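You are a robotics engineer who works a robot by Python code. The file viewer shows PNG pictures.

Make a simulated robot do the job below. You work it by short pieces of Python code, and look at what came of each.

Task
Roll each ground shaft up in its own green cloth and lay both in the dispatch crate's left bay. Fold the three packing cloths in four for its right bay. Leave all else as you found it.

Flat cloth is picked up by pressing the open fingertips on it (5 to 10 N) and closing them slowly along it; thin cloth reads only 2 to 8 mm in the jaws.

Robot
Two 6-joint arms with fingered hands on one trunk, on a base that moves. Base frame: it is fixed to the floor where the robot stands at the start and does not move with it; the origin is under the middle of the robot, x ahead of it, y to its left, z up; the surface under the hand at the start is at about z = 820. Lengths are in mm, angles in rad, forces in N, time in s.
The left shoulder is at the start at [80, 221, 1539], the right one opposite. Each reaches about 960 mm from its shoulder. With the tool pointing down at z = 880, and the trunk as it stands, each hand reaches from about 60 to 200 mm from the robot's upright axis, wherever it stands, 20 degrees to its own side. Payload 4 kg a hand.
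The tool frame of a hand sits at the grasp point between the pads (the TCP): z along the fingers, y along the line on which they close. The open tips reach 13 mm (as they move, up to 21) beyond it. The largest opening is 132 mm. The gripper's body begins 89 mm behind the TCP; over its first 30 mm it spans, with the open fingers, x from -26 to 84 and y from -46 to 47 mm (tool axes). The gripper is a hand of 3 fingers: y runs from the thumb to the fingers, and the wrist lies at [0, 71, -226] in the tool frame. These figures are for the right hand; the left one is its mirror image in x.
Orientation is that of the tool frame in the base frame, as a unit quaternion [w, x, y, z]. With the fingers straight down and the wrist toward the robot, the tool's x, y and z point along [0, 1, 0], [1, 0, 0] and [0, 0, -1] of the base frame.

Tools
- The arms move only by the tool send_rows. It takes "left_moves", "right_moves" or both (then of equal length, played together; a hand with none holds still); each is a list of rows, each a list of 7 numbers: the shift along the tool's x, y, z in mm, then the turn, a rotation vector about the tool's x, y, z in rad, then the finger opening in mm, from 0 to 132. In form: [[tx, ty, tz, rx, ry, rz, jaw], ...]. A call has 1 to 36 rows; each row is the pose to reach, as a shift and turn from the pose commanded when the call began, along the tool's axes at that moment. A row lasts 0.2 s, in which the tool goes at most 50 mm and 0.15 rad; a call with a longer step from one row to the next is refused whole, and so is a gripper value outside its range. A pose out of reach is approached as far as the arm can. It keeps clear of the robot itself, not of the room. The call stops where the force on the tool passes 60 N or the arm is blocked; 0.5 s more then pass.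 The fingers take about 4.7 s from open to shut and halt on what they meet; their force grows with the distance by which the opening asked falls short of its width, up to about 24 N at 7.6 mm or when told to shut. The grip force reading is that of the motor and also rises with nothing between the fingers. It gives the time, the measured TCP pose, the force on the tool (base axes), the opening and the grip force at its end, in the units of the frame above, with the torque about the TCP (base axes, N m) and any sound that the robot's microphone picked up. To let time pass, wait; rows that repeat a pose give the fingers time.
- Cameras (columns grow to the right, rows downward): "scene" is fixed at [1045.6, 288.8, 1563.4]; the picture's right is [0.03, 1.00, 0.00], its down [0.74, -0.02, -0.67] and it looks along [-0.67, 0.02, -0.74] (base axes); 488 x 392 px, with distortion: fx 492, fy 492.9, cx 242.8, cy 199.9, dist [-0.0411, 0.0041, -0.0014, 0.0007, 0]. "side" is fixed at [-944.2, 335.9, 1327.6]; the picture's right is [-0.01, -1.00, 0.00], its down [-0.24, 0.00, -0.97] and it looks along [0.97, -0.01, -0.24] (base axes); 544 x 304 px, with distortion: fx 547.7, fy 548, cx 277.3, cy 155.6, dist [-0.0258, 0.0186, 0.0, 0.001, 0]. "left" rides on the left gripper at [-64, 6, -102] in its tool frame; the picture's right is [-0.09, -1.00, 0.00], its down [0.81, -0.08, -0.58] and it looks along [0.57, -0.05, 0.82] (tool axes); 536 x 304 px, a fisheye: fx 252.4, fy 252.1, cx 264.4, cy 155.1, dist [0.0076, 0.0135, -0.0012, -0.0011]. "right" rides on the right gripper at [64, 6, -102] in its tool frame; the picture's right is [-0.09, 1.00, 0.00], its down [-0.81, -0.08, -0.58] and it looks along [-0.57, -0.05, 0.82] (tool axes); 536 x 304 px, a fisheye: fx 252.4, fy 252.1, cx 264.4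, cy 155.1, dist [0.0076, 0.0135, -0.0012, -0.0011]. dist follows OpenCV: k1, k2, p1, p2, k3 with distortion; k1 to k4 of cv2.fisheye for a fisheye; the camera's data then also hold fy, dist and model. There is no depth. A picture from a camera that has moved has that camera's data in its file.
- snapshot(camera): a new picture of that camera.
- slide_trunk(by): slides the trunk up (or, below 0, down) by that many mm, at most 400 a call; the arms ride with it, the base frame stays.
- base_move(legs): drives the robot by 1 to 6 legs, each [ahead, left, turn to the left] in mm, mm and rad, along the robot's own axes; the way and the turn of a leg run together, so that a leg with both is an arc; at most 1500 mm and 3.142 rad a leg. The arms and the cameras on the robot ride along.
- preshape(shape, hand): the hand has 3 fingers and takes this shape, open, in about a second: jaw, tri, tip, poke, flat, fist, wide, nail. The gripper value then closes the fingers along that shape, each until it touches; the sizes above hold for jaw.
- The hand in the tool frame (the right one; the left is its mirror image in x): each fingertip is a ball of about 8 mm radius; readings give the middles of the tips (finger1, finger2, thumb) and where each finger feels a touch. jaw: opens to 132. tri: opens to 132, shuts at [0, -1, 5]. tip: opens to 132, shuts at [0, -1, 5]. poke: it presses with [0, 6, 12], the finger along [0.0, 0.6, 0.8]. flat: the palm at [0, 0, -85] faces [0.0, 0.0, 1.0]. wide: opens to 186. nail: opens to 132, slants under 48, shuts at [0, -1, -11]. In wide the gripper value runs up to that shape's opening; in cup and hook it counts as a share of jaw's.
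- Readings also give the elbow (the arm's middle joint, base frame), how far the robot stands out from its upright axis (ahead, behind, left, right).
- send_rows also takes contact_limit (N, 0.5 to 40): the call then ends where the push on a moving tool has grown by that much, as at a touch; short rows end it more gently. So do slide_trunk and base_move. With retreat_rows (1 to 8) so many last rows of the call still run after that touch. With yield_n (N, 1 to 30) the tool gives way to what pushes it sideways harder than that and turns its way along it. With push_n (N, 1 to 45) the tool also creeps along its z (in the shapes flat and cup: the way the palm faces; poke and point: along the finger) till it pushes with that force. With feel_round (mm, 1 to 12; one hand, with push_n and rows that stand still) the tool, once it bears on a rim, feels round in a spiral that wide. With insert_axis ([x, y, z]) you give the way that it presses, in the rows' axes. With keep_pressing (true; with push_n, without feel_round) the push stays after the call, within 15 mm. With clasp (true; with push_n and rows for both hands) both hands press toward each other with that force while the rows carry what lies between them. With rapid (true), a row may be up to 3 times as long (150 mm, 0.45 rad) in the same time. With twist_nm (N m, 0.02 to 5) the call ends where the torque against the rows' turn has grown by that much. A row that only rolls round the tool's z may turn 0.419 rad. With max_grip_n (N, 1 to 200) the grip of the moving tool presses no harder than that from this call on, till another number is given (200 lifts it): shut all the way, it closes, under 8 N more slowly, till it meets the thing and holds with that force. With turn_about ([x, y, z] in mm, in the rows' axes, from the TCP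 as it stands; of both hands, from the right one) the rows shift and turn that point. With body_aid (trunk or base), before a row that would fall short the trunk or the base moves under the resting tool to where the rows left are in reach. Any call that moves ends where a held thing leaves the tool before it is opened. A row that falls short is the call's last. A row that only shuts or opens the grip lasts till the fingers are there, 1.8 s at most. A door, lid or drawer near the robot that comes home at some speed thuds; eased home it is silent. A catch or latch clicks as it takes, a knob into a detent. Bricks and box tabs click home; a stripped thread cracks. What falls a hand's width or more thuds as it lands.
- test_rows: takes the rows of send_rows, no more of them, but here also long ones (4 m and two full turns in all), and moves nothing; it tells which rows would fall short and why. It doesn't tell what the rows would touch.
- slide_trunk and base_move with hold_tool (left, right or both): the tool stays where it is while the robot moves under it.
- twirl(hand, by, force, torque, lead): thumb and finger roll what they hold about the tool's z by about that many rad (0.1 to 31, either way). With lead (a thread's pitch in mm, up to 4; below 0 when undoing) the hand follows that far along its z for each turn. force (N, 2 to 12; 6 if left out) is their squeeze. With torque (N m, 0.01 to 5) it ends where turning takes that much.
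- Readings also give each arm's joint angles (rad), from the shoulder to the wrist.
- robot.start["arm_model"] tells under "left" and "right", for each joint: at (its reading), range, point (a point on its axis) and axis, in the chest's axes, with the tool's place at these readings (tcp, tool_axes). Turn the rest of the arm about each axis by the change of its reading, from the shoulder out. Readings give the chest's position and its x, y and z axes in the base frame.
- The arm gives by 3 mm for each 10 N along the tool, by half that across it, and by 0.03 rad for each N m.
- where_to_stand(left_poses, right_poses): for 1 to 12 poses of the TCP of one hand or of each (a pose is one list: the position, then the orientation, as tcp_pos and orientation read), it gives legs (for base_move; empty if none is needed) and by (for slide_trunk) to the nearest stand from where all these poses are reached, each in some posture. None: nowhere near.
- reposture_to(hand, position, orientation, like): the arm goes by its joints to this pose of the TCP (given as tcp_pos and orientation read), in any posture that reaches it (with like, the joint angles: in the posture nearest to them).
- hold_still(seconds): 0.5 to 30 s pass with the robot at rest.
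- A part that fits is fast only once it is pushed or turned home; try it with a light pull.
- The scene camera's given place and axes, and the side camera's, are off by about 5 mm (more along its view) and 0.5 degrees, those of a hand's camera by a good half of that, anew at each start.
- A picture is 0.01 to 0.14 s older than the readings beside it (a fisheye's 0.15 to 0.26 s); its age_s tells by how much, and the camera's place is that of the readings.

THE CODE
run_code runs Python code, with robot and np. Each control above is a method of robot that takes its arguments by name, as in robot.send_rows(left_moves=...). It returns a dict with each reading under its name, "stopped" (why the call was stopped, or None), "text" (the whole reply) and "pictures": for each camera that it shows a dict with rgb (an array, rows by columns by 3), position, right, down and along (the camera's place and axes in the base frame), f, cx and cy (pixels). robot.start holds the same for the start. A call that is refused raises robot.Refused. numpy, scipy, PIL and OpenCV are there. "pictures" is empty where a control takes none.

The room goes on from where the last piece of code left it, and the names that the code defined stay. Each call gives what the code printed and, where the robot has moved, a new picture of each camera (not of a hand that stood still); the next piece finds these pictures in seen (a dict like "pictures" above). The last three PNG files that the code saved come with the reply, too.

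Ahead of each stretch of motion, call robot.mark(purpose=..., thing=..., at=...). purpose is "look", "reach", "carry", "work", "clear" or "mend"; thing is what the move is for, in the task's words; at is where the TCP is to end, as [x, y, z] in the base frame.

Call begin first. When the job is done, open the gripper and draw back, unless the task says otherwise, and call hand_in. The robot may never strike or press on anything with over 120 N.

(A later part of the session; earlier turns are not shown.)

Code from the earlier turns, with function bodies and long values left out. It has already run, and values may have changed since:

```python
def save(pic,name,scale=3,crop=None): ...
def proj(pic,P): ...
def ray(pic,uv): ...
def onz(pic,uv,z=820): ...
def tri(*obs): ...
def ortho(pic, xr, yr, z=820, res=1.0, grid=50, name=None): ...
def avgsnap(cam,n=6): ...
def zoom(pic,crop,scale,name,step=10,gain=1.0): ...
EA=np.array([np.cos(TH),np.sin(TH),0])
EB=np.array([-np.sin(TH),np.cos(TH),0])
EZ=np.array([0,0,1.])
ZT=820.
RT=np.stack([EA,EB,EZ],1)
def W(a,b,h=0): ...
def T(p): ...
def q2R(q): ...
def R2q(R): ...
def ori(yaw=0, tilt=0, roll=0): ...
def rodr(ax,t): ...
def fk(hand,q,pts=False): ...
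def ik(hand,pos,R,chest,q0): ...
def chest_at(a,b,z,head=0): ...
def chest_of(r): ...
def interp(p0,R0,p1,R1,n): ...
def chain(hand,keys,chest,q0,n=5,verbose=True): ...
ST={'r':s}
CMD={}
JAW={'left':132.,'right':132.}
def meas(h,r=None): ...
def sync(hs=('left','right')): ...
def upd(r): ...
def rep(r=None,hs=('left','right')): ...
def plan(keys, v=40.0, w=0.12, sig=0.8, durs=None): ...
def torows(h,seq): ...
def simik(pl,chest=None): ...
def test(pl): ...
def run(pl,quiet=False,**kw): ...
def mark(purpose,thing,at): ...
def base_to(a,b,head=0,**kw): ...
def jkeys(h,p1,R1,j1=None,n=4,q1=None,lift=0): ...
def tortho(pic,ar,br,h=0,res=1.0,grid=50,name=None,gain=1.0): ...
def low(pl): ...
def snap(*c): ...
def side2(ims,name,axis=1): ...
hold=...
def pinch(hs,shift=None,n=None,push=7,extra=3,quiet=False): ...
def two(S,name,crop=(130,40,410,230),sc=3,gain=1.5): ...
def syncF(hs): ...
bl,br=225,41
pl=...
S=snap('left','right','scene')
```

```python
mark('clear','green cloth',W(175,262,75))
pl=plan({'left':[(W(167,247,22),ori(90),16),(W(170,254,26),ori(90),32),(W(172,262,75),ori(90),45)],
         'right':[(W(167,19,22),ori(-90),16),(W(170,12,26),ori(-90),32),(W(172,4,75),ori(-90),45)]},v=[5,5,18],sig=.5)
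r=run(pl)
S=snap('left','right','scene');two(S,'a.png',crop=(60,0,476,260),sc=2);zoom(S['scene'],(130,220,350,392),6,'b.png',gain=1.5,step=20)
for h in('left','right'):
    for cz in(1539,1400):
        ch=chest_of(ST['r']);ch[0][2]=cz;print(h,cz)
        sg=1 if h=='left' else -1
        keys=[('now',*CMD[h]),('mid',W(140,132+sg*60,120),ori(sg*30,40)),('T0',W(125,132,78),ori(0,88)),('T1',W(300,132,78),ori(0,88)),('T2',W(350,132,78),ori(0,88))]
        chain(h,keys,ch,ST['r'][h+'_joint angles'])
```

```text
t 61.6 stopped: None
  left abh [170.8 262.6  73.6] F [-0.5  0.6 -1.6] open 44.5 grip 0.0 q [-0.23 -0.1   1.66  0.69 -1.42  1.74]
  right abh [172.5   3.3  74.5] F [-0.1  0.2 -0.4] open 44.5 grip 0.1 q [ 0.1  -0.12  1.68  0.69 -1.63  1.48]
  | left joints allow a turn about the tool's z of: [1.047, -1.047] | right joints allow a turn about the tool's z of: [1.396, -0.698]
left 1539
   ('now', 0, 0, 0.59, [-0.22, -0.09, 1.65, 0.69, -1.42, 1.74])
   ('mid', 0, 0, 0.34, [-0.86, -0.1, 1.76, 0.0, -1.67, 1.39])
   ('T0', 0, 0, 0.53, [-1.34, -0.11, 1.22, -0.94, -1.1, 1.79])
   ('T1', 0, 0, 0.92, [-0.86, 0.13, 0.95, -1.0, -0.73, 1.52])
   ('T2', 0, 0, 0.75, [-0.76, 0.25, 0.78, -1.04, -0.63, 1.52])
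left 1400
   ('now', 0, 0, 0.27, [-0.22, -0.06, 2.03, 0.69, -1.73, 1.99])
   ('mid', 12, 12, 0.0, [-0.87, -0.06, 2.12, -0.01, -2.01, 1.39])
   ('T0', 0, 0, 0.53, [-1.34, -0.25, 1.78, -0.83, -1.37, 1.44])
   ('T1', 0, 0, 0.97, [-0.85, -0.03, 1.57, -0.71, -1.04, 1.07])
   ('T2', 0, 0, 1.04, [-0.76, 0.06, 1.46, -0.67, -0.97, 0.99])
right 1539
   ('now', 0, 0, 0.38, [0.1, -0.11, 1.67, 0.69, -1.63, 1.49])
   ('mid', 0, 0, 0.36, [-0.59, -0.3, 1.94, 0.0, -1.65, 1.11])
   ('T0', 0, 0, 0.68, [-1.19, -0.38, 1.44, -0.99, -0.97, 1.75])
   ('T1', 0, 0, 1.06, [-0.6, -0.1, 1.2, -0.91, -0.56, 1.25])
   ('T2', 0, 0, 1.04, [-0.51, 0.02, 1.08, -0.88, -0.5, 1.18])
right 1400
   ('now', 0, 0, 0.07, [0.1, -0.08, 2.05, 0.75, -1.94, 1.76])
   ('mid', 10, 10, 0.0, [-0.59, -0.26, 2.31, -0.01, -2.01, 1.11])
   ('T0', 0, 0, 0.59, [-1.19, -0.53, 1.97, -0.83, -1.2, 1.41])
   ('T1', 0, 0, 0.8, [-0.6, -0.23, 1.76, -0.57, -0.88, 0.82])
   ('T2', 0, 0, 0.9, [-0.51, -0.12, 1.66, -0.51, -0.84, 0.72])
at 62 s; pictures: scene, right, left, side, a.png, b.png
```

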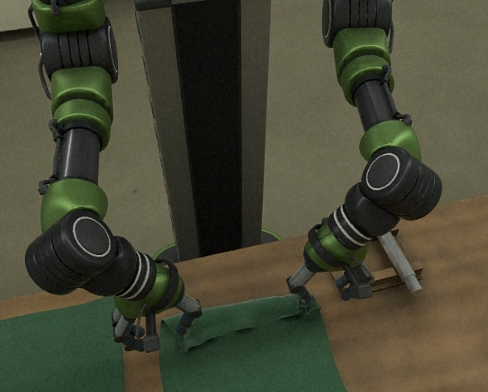

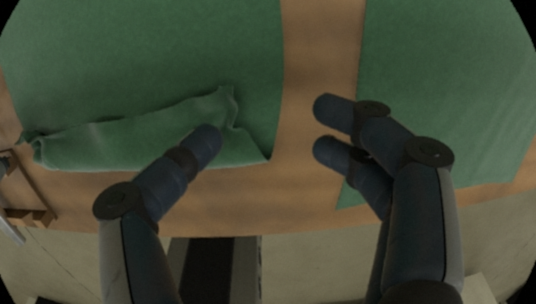

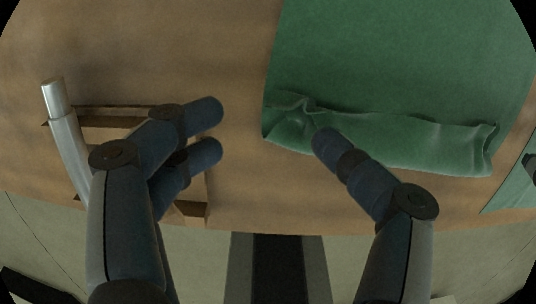

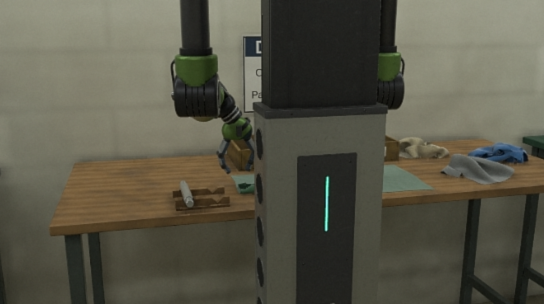

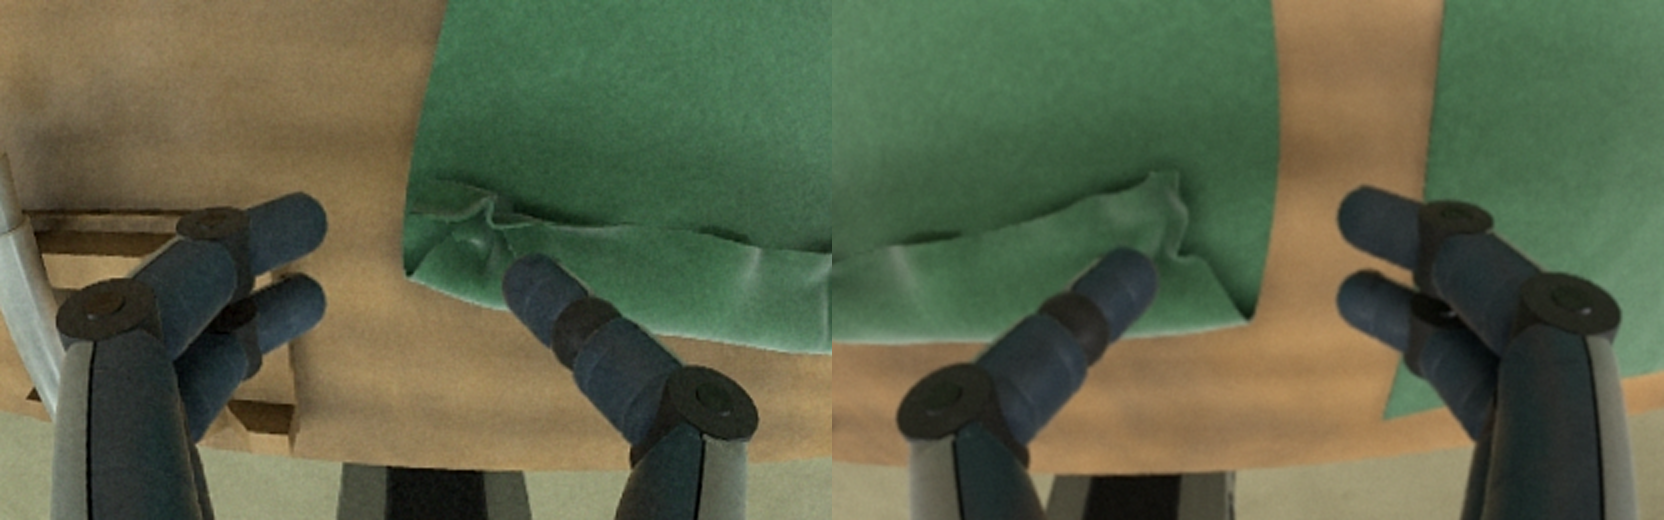

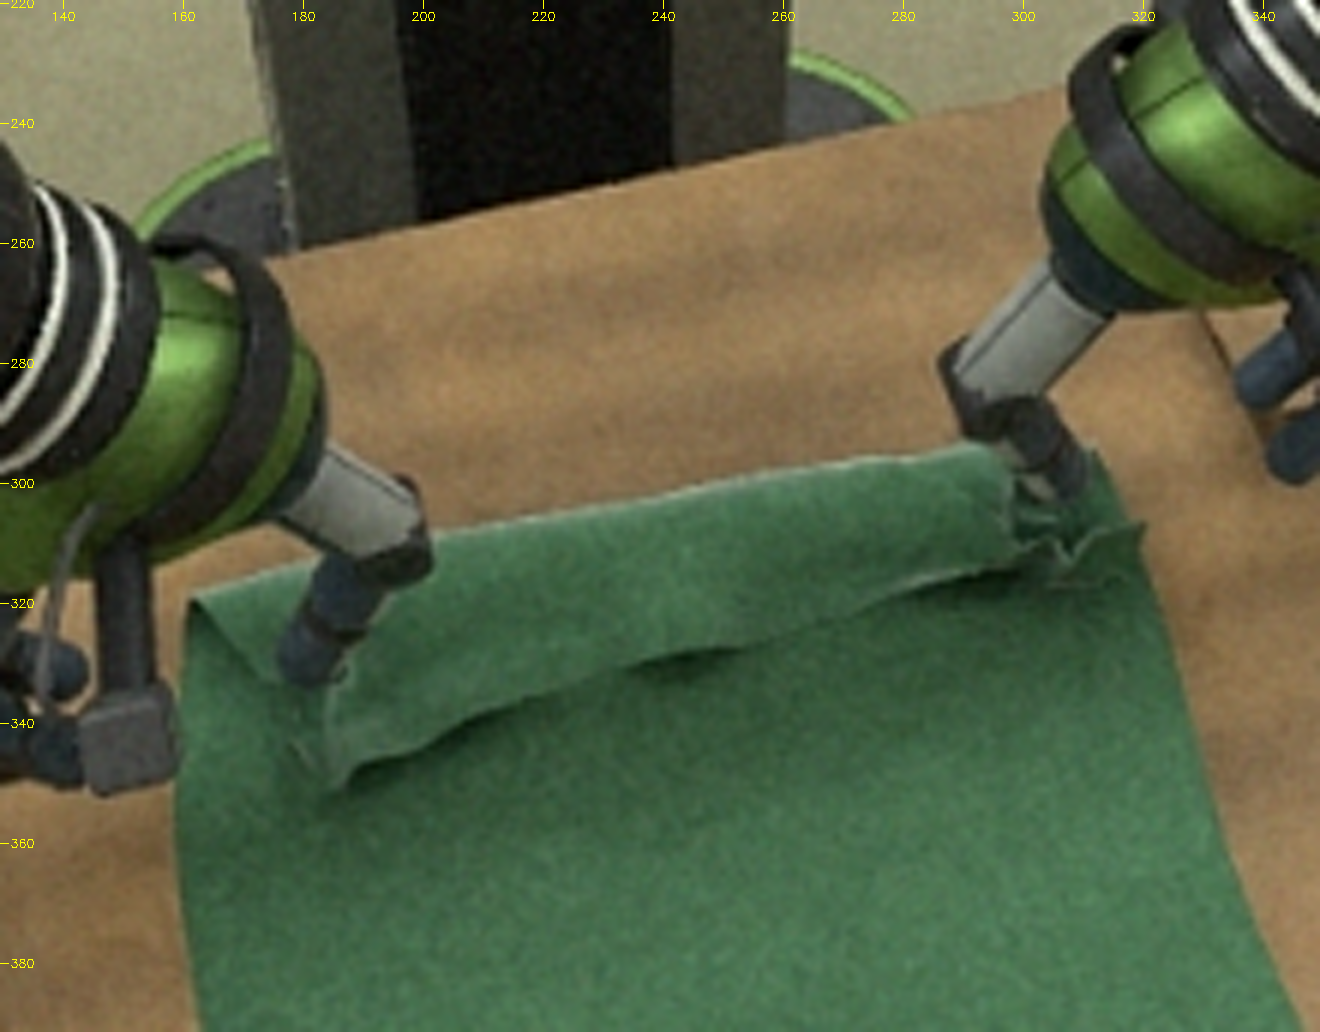

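```python
pl=plan({'right':[(W(160,50,115),ori(-55,25)),(W(140,110,125),ori(-15,60)),(W(128,132,100),ori(0,88))],
         'left':[(W(190,300,90),ori(90)),(W(205,330,100),ori(90)),(W(210,340,105),ori(90))]})
simik(pl);r=test(pl)
if 'short' not in r['text']:
    mark('reach','ground shaft in its green cloth',W(128,132,100))
    r=upd(robot.preshape(shape='flat',hand='right'));rep(r,['right']);print(r['right_fingertips']);JAW['right']=132.
    pl['right']=[(p,R,132.) for p,R,j in pl['right']]
    r=run(pl);print(r['right_fingertips'])
S=snap('left','right','scene');zoom(S['scene'],(130,160,350,392),5,'b.png',gain=1.5,step=20);zoom(S['right'],(0,0,536,304),3,'a.png',gain=1.3,step=20)
```

```text
ik right rows 21 worst 0.0 at 0 margin 0.26 dq 0.15 [-1.17 -0.41  1.53 -0.96 -0.99  1.67]
 ik left rows 21 worst 0.0 at 7 margin 0.38 dq 0.02 [ 0.   -0.02  1.66  0.7  -1.63  1.61]
every row is in reach
left fingertips at the last pose, as now bent (base frame): [[672.0, 541.0, 919.0], [649.0, 535.0, 919.0], [674.0, 479.0, 920.0]]
right fingertips at the last pose, as now bent (base frame): [[640.0, 300.0, 949.0], [646.0, 277.0, 949.0], [640.0, 288.0, 887.0]]
t 62.5 stopped: None
  right abh [172.4   3.3  74.4] F [-0.1  0.2 -0.2] open 0.0 grip 0.1 q [ 0.1  -0.12  1.68  0.69 -1.63  1.48]
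[[11.9, 24.0, 16.0], [-12.5, 23.2, 16.6], [0.3, 22.0, 1.6]]
t 67.5 stopped: None
  right abh [128.1 132.2  99.7] F [-4.9  2.3 -4. ] open 0.0 grip 0.0 q [-1.19 -0.41  1.54 -0.96 -1.    1.69]
  left abh [209.  340.4 103.5] F [-0.7  0.4 -1.2] open 44.5 grip 0.1 q [ 0.   -0.03  1.67  0.7  -1.63  1.62]
  | left joints allow a turn about the tool's z of: [0.524, -1.222] | right joints allow a turn about the tool's z of: [0.698, -1.92]
[[12.4, 21.7, 16.2], [-10.8, 20.0, 15.5], [0.0, 17.7, -0.2]]
at 67 s; pictures: scene, right, left, side, b.png, a.png
```

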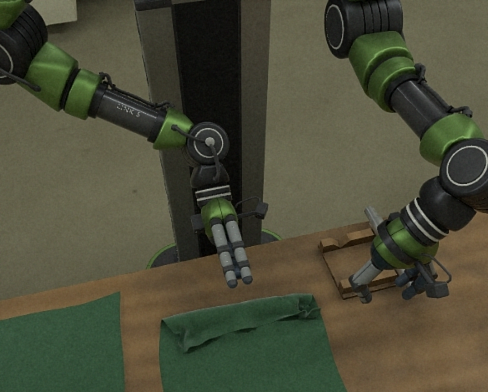

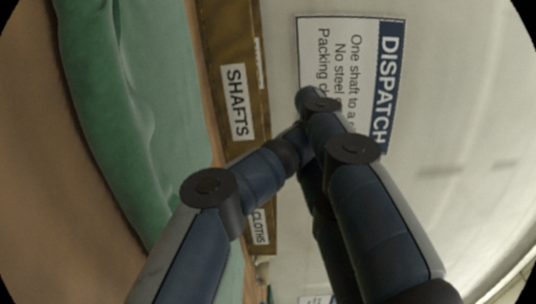

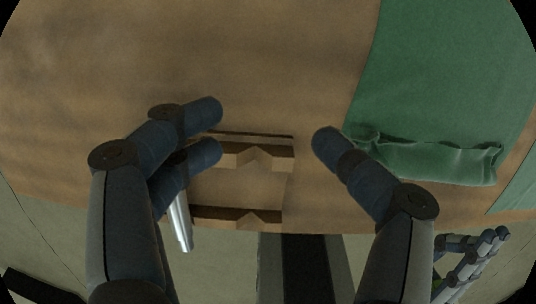

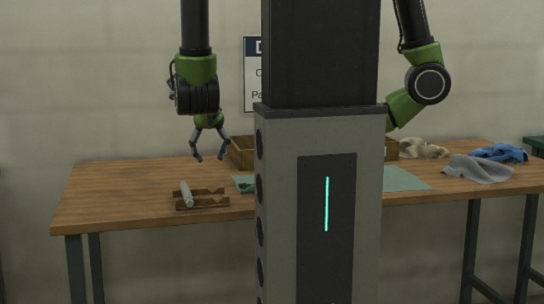

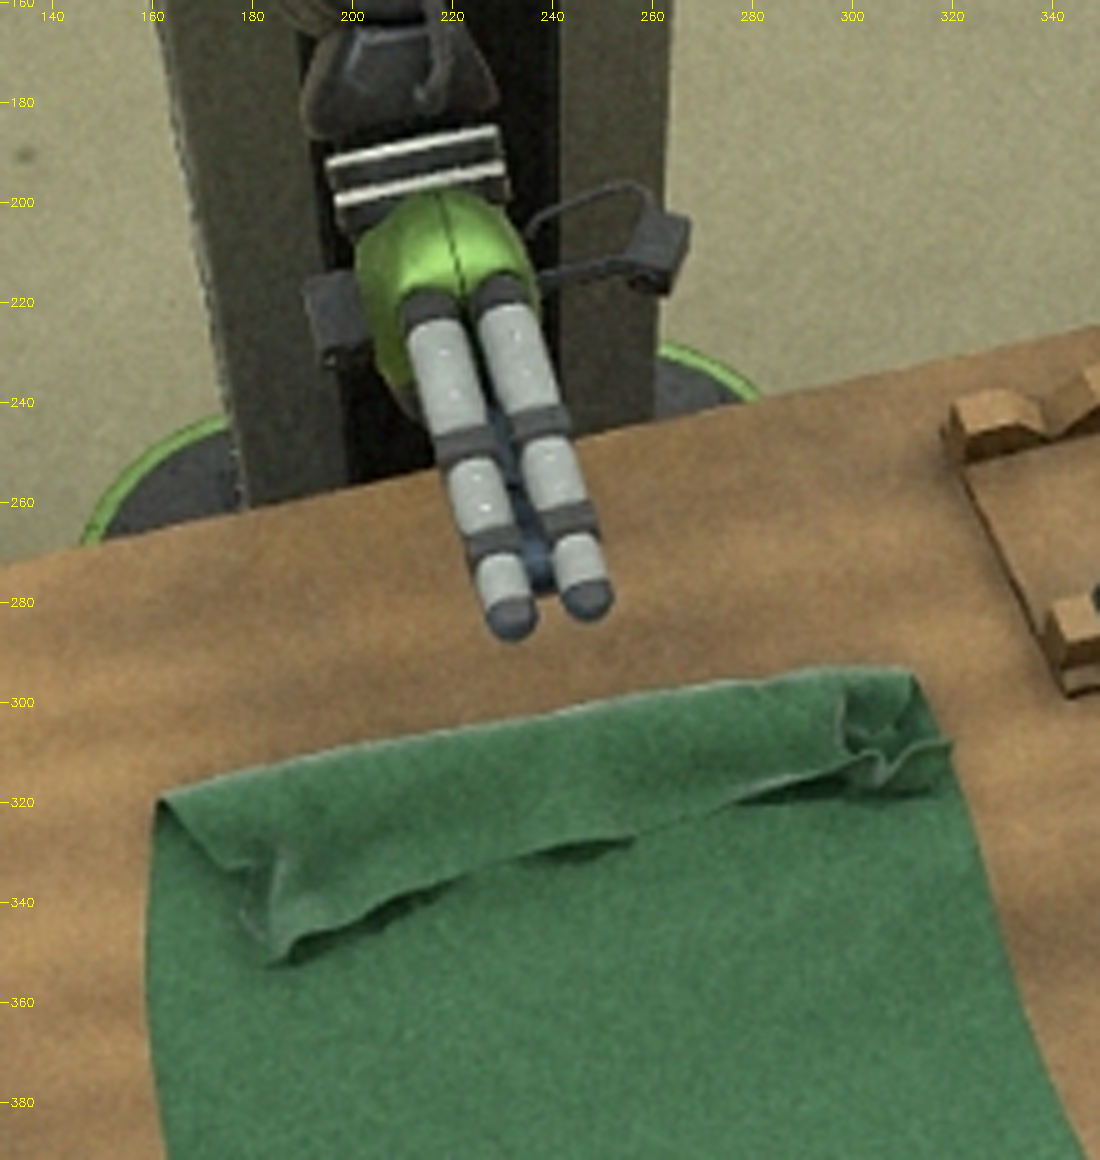

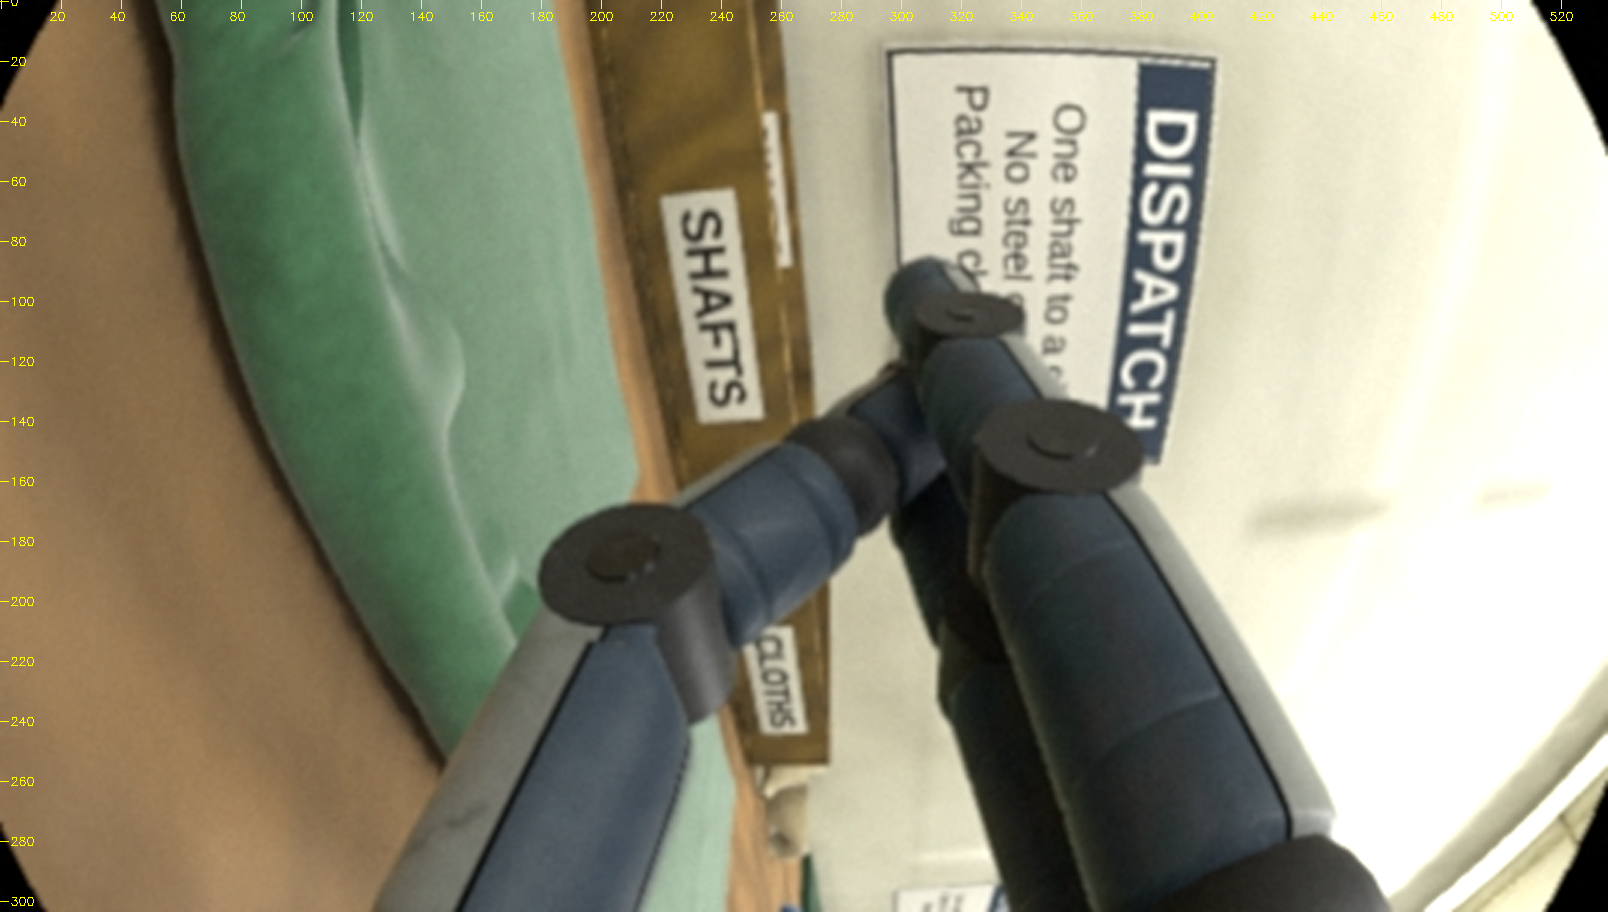

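```python
def toolcam(h,pic,r):
    p,R=meas(h,r);d=dict(pic);d['position']=R.T@(pic['position']-p)
    for k in('right','down','along'): d[k]=R.T@pic[k]
    return d
TC=toolcam('right',S['right'],ST['r']);TCL=toolcam('left',S['left'],ST['r'])
def onx(pic,uv,x):
    r=ray(pic,uv);t=(x-pic['position'][0])/r[...,0];return (pic['position']+r*np.asarray(t)[...,None]).round(1)
print('flat thumb knuckle',onx(TC,(208,187),10),'outer outline',onx(TC,[(126,303),(150,255),(180,212),(180,185),(225,168),(262,147)],0).tolist())
print('flat finger knuckles',onx(TC,[(353,148),(322,104)],22).tolist())
print('jaw132 thumb knuckle',onx(TC,(104,206),10),'outline',onx(TC,[(101,303),(89,228),(82,210),(100,187),(110,162),(116,140)],0).tolist())
print('jaw45 thumb knuckle',onx(TC,(116,200),10),'outline',onx(TC,[(110,303),(99,222),(93,208),(133,181),(165,153),(195,128)],0).tolist())
print('jaw0 thumb knuckle',onx(TC,(157,187),10),'outline',onx(TC,[(122,303),(133,210),(130,192),(178,170),(212,150),(245,125)],0).tolist())
print('tip check',proj(TC,np.array([[0,17.7,-.2],[12.4,21.7,16.2],[0,-75.4,3.9]])))
print(ST['r']['right_moment'],ST['r']['right_contact_force'])
tortho(S['left'],(60,260),(-30,300),h=14,res=.3,grid=10,gain=1.4,name='a.png')
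tortho(S['scene'],(60,260),(-30,300),h=14,res=.3,grid=10,gain=1.4,name='b.png')
```

```text
flat thumb knuckle [ 10.  -17.1 -41. ] outer outline [[0.0, -39.2, -79.7], [0.0, -36.2, -61.9], [0.0, -30.1, -42.7], [0.0, -34.1, -27.6], [0.0, -16.1, -18.0], [0.0, -0.4, -4.0]]
flat finger knuckles [[22.0, 29.3, -41.9], [22.0, 26.2, -9.3]]
jaw132 thumb knuckle [ 10.  -56.1 -49.2] outline [[0.0, -48.2, -81.4], [0.0, -69.3, -52.0], [0.0, -79.9, -42.2], [0.0, -77.8, -26.8], [0.0, -83.3, -6.2], [0.0, -92.9, 18.1]]
jaw45 thumb knuckle [ 10.  -52.  -46.1] outline [[0.0, -44.9, -80.7], [0.0, -65.6, -48.5], [-0.0, -73.7, -40.8], [0.0, -59.4, -23.4], [0.0, -49.8, -2.2], [-0.0, -39.1, 21.5]]
jaw0 thumb knuckle [ 10.  -36.7 -39.7] outline [[0.0, -40.6, -80.0], [0.0, -51.3, -41.6], [0.0, -57.6, -30.8], [0.0, -38.0, -17.2], [0.0, -24.5, -3.1], [0.0, -9.9, 19.3]]
tip check [[299.88620371 139.73455268]
 [303.27296636 101.68953205]
 [128.79869855 150.38606032]]
[0.17, -0.87, -0.43] [-5.3, 1.1, -4.0]
at 67 s; pictures: a.png, b.png
```

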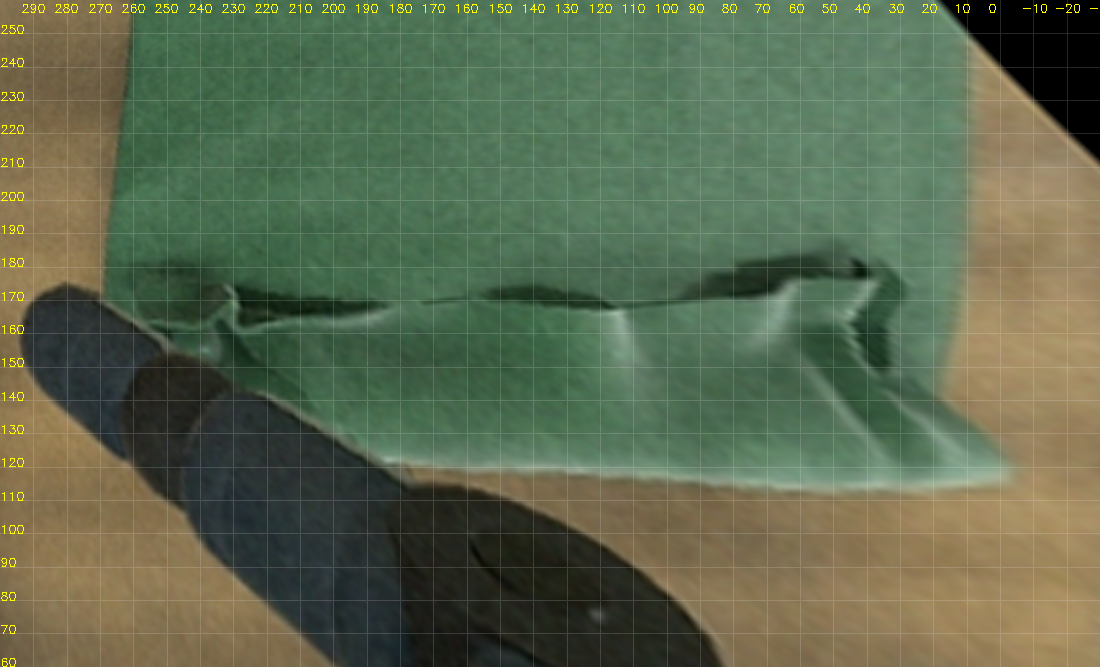

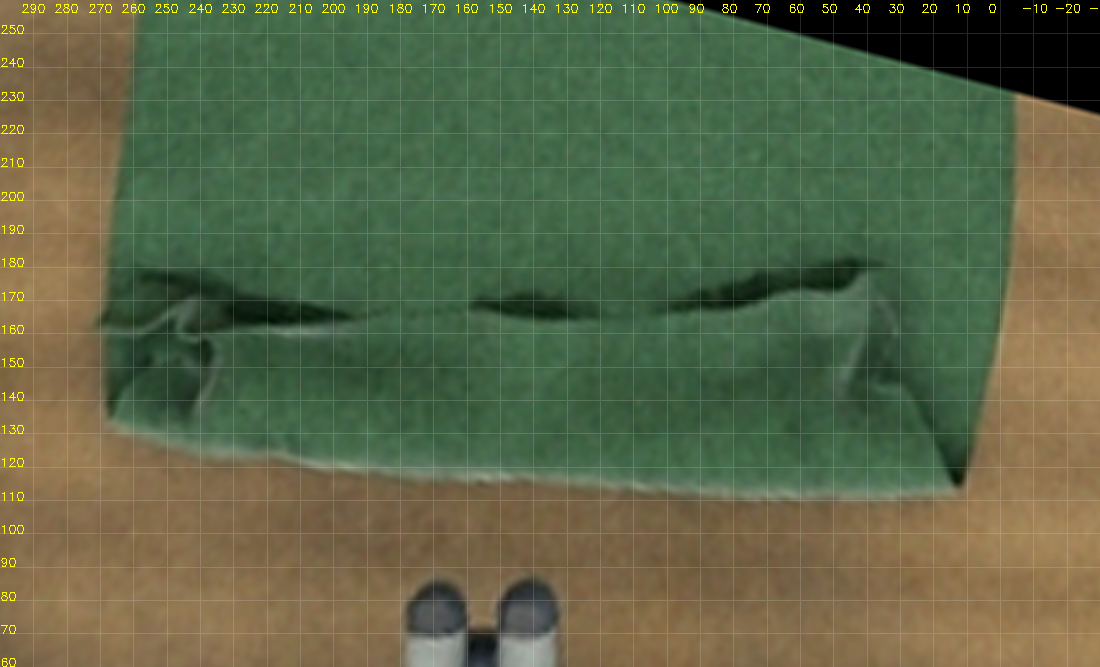

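```python
KF=np.array([0,-17,-41.])
def at(pt,Pw,R): return Pw-R@pt
Rr=ori(0,78)
pl=plan({'right':[(at(KF,W(135,128,62),Rr),Rr),(at(KF,W(139,127,46),Rr),Rr)]},v=[20,8])
simik(pl);r=test(pl)
if 'short' not in r['text']:
    mark('reach','ground shaft in its green cloth',pl['right'][-1][0]);r=run(pl)
    def down(h): return [float(x) for x in CMD[h][1].T@(-EZ)]
    F0=np.array(r['right_contact_force'])
    try:
        r=run(hold(('right',),10),push_n=2,insert_axis=down('right'))
    except robot.Refused as e: print('refused',e)
    p,R=meas('right');print('knuckle',T(p+R@KF).round(1),r['right_fingertips'],r.get('right_touch'),r['right_moment'])
S=snap('left','right','scene');zoom(S['right'],(0,0,536,304),3,'a.png',gain=1.3,step=20)
```

```text
ik right rows 8 worst 0.0 at 2 margin 0.71 dq 0.13 [-0.85 -0.32  1.44 -0.71 -0.79  1.27]
every row is in reach
right fingertips at the last pose, as now bent (base frame): [[708.0, 312.0, 892.0], [713.0, 288.0, 890.0], [695.0, 296.0, 891.0]]
t 69.8 stopped: None
  right abh [183.2 127.2  53.8] F [-5.2  2.9 -3.7] open 0.0 grip 0.1 q [-0.86 -0.32  1.45 -0.72 -0.79  1.29]
  | right joints allow a turn about the tool's z of: [3.491, -3.84]
t 72.5 stopped: None
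  right abh [182.9 127.3  37.3] F [-5.   2.9 -3.6] open 0.0 grip 0.1 q [-0.86 -0.3   1.38 -0.75 -0.76  1.33]
  | left_mean force: [-0.71, 0.4, -0.97] | right_mean force: [-5.48, 1.5, -3.13] | right joints allow a turn about the tool's z of: [0.698, -2.269]
knuckle [139.2 127.4  29.2] [[12.6, 26.7, 17.3], [-11.7, 25.7, 16.5], [-0.3, 24.3, 0.2]] None [0.08, -0.96, -0.52]
at 73 s; pictures: scene, right, side, a.png
```

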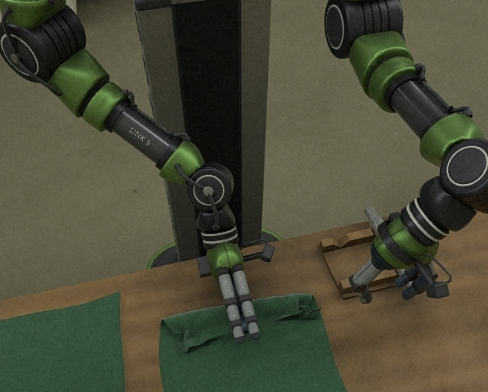

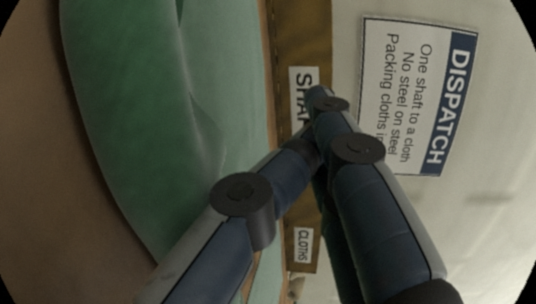

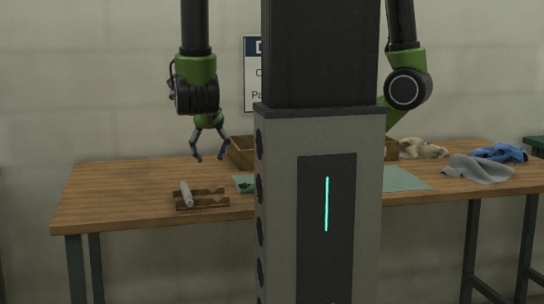

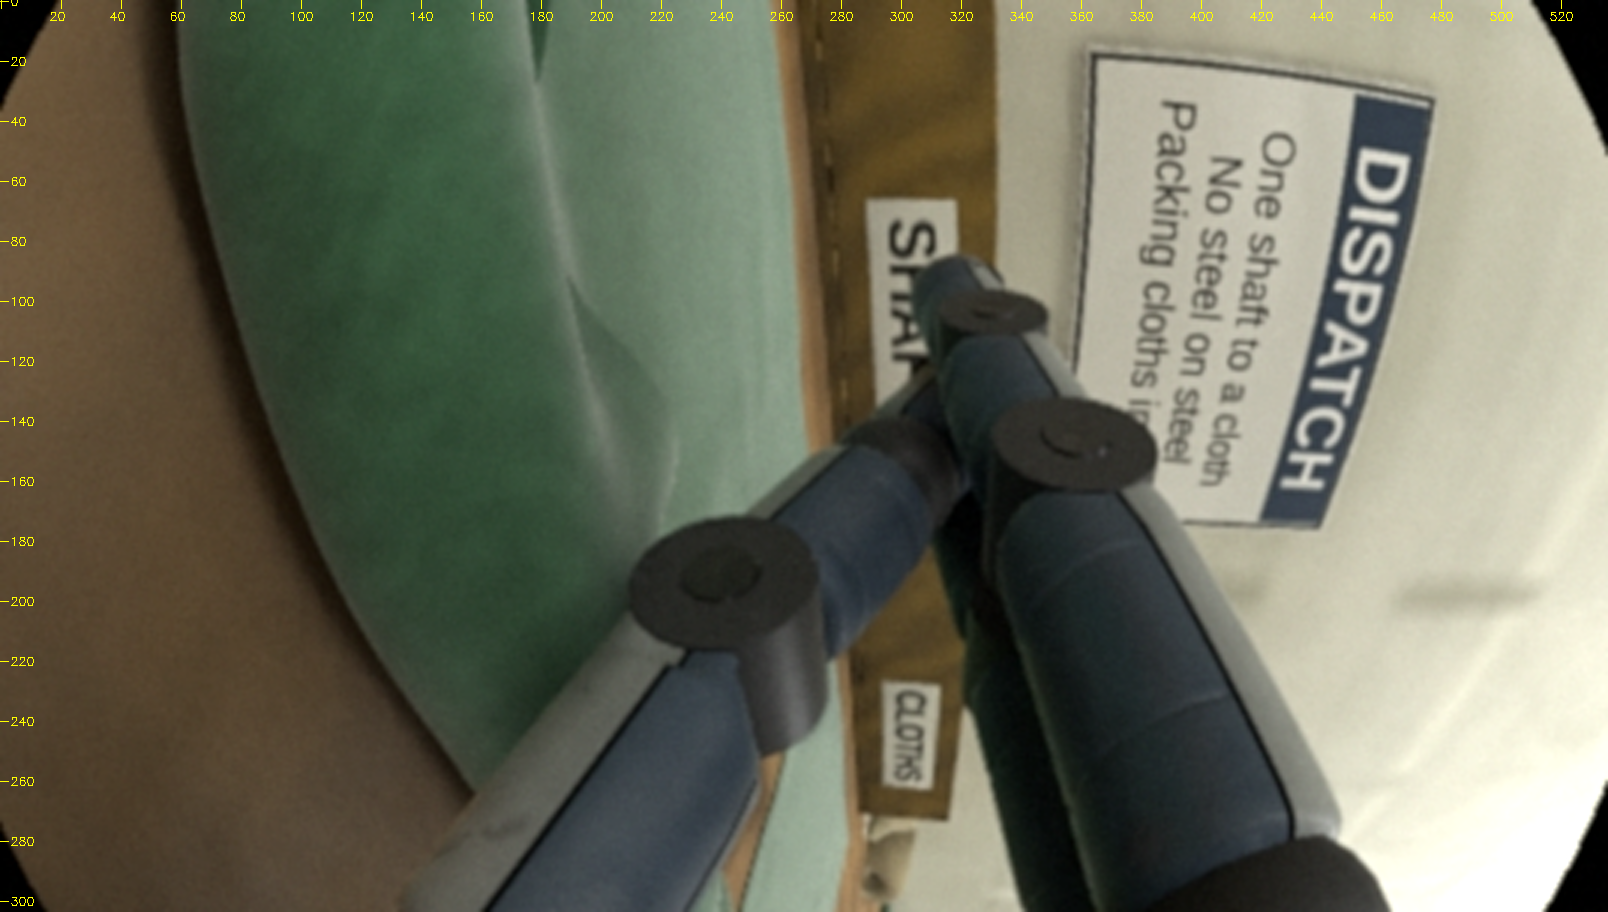

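```python
sync(['right'])
Rr=ori(0,50)
mark('mend','ground shaft in its green cloth',W(140,127,120))
pl=plan({'right':[(CMD['right'][0]+EZ*35,None),(W(150,127,115),Rr)]},v=25)
simik(pl);r=run(pl)
r=upd(robot.preshape(shape='jaw',hand='right'));JAW['right']=132.
TT=np.array([0,-4.7,1.7]) # thumb tip centre, shut
mark('reach','ground shaft in its green cloth',at(TT,W(137,127,44),Rr))
pl=plan({'right':[(W(142,127,85),Rr,66),(at(TT,W(137,127,48),Rr),Rr,10),(at(TT,W(137,127,44),Rr),Rr,0)]},v=[20,20,4])
simik(pl);r=run(pl);print(r['right_fingertips'])
S=snap('left','right','scene');zoom(S['right'],(0,0,536,304),3,'a.png',gain=1.3,step=20)
```

```text
ik right rows 8 worst 0.0 at 1 margin 0.58 dq 0.15 [-0.7  -0.36  1.92 -0.11 -1.43  0.71]
t 74.8 stopped: None
  right abh [150.1 127.  115.6] F [-4.2  2.2 -3.4] open 0.0 grip 0.2 q [-0.72 -0.37  1.93 -0.12 -1.43  0.72]
  | right joints allow a turn about the tool's z of: [4.712, -5.411]
 ik right rows 26 worst 0.0 at 21 margin 0.58 dq 0.01 [-0.74 -0.34  1.71 -0.12 -1.24  0.77]
t 81.6 stopped: None
  right abh [139.2 126.6  48.9] F [-3.9  2.4 -2.8] open 0.0 grip 2.6 q [-0.74 -0.35  1.72 -0.13 -1.24  0.78]
  | right joints allow a turn about the tool's z of: [1.571, -4.189]
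[[12.3, 3.6, 4.2], [-11.7, 2.4, 3.6], [-0.1, -2.0, 1.5]]
at 82 s; pictures: scene, right, side, a.png
```

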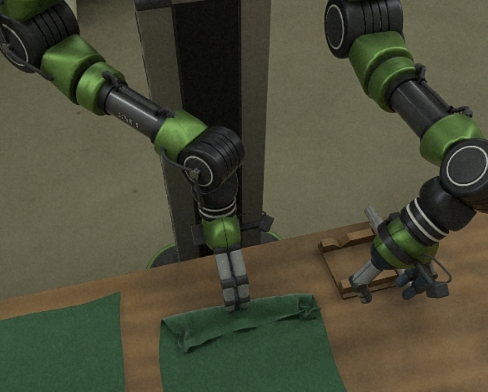

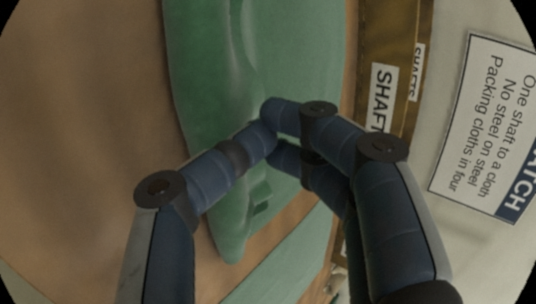

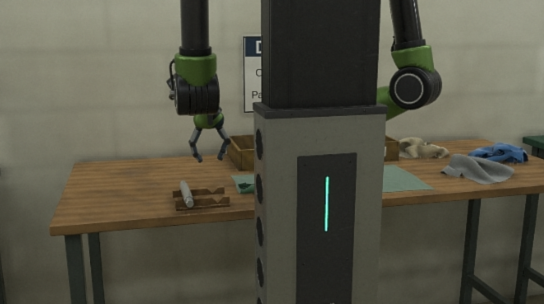

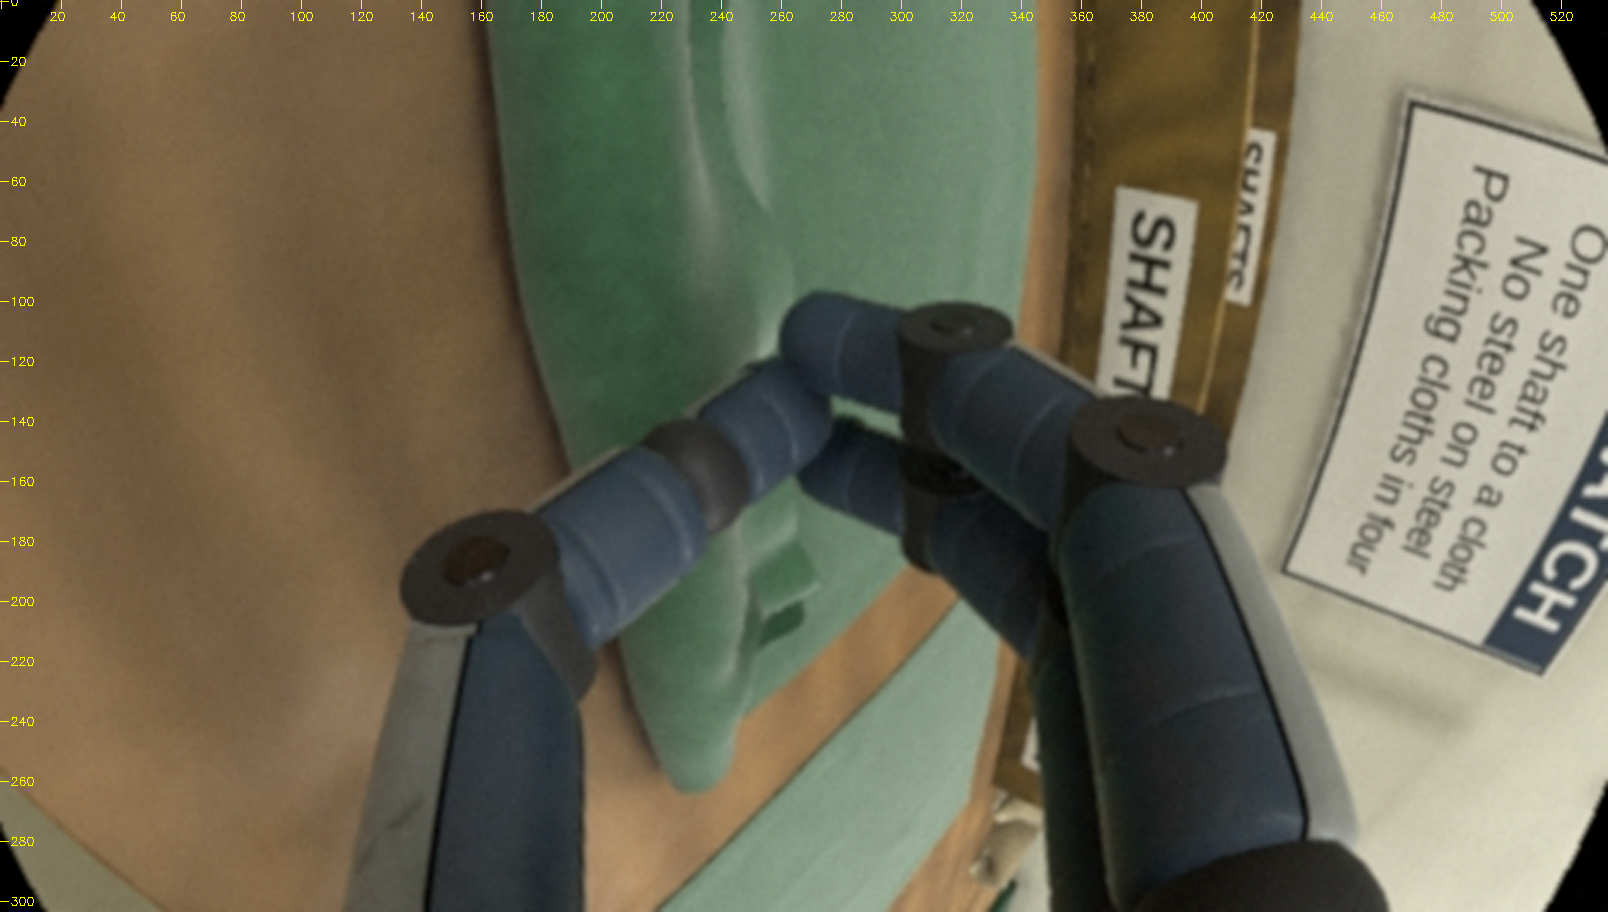

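```python
r=run(hold(('right',),8),push_n=3,insert_axis=down('right'))
p,R=meas('right');print('tip',T(p+R@np.array(r['right_fingertips'][2])).round(1),r['right_fingertips'],r.get('right_touch'),r['right_moment'])
S=snap('left','right','scene');zoom(S['right'],(0,0,536,304),3,'a.png',gain=1.3,step=20)
```

```text
t 83.7 stopped: None
  right abh [138.6 126.7  35.3] F [-4.1  2.2 -1.9] open 0.0 grip 23.8 q [-0.75 -0.34  1.67 -0.13 -1.21  0.78]
  | left_mean force: [-1.05, 0.59, -0.98] | right_mean force: [-4.31, 1.44, -2.64] | right joints allow a turn about the tool's z of: [1.571, -4.189]
tip [139.7 126.7  35.7] [[11.7, 2.2, 4.8], [-11.7, 2.4, 3.6], [0.0, 1.0, 0.6]] None [-0.08, -0.91, -0.3]
at 84 s; pictures: scene, right, side, a.png
```

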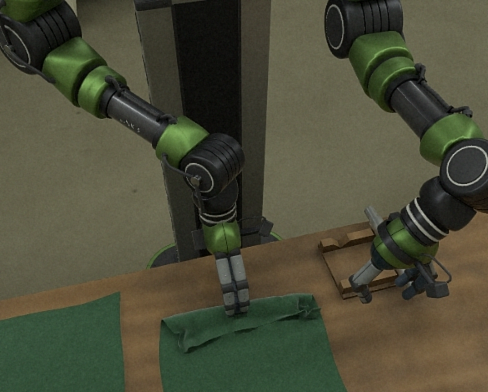

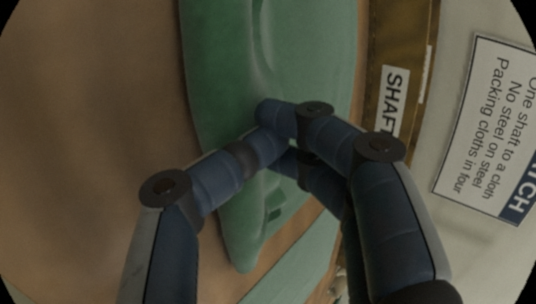

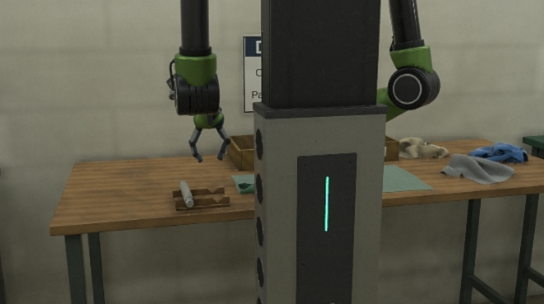

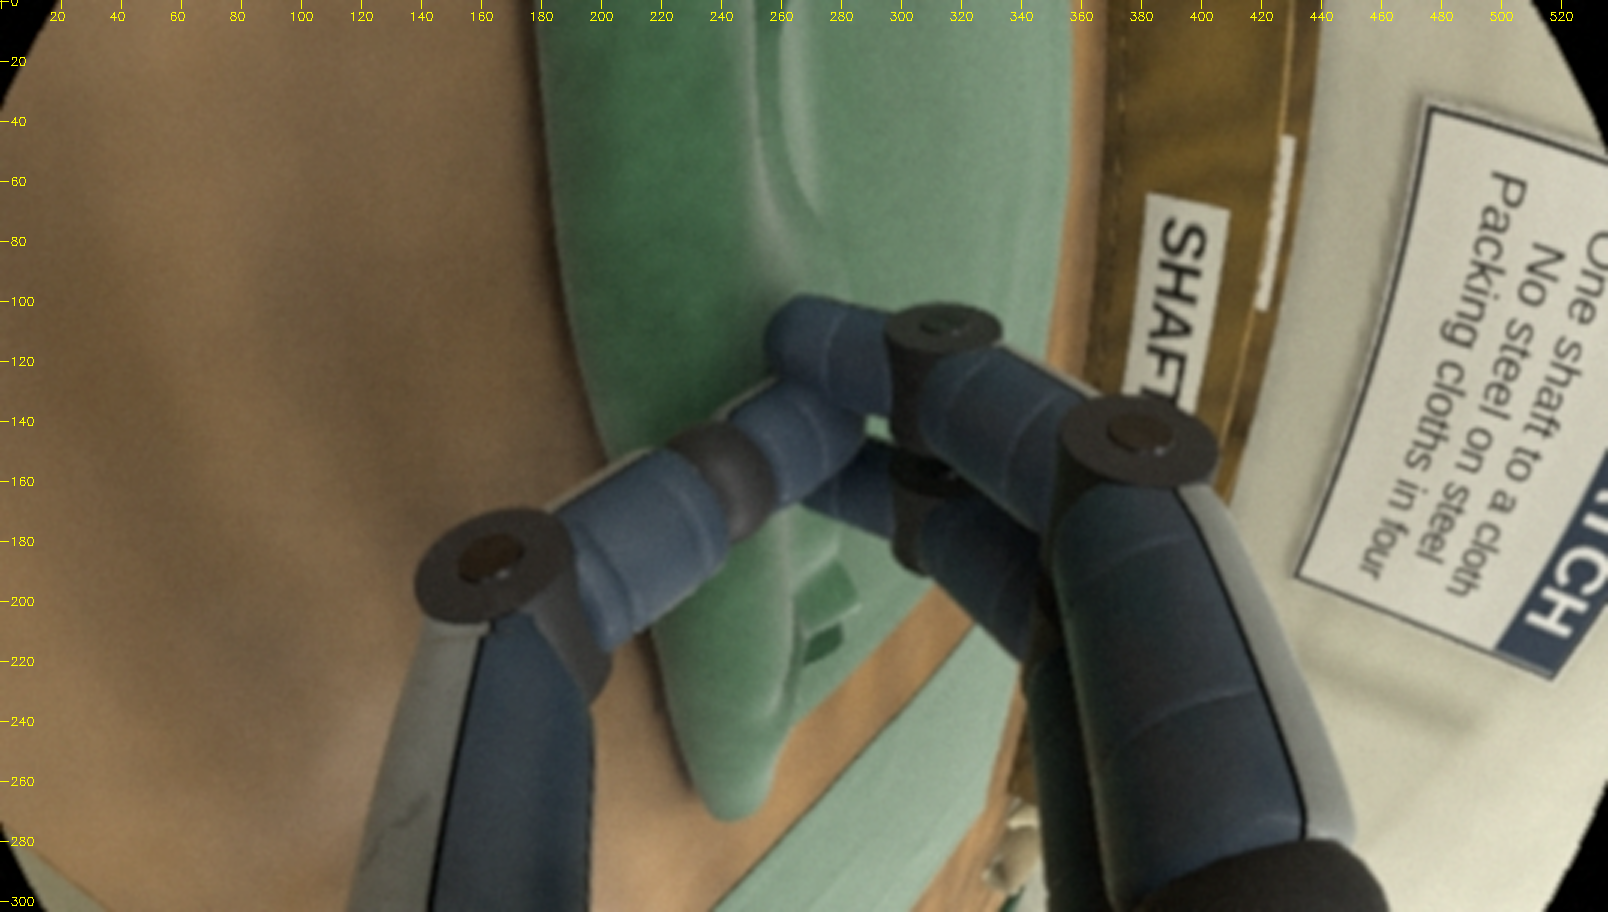

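```python
def stroke(h,d,n,push,pre=2,db=0,**kw):
    p,R=CMD[h]
    seq=[(p,R,JAW[h])]*pre+[(p+(EA*d+EB*db)*t,R,JAW[h]) for t in np.linspace(0,1,n+1)[1:]]
    r=run({h:seq},push_n=push,insert_axis=down(h),**kw)
    p,R=meas(h);print('tip',T(p+R@np.array(r[h+'_fingertips'][2])).round(1),r[h+'_fingertips'],r.get(h+'_touch'),(RT.T@r[h+'_moment']).round(2));return r
mark('work','ground shaft in its green cloth',CMD['right'][0]+EA*50)
r=stroke('right',50,12,3,pre=3)
S=snap('left','right','scene');zoom(S['right'],(100,0,436,304),3,'a.png',gain=1.3,step=20);zoom(S['scene'],(130,220,350,392),6,'b.png',gain=1.5,step=20);zoom(S['left'],(320,80,536,240),6,'c.png',gain=1.5,step=20)
```

```text
t 87.8 stopped: None
  right abh [187.9 127.3  35.7] F [-5.7  1.8  2.5] open 0.0 grip 23.8 q [-0.62 -0.24  1.6  -0.11 -1.22  0.65]
  | right joints allow a turn about the tool's z of: [1.571, -4.014]
tip [190.1 127.8  37.9] [[11.7, 2.2, 4.8], [-11.7, 2.4, 3.6], [0.5, 3.1, 0.2]] None [-0.35 -0.77 -0.28]
at 88 s; pictures: scene, right, side, a.png, b.png, c.png
```

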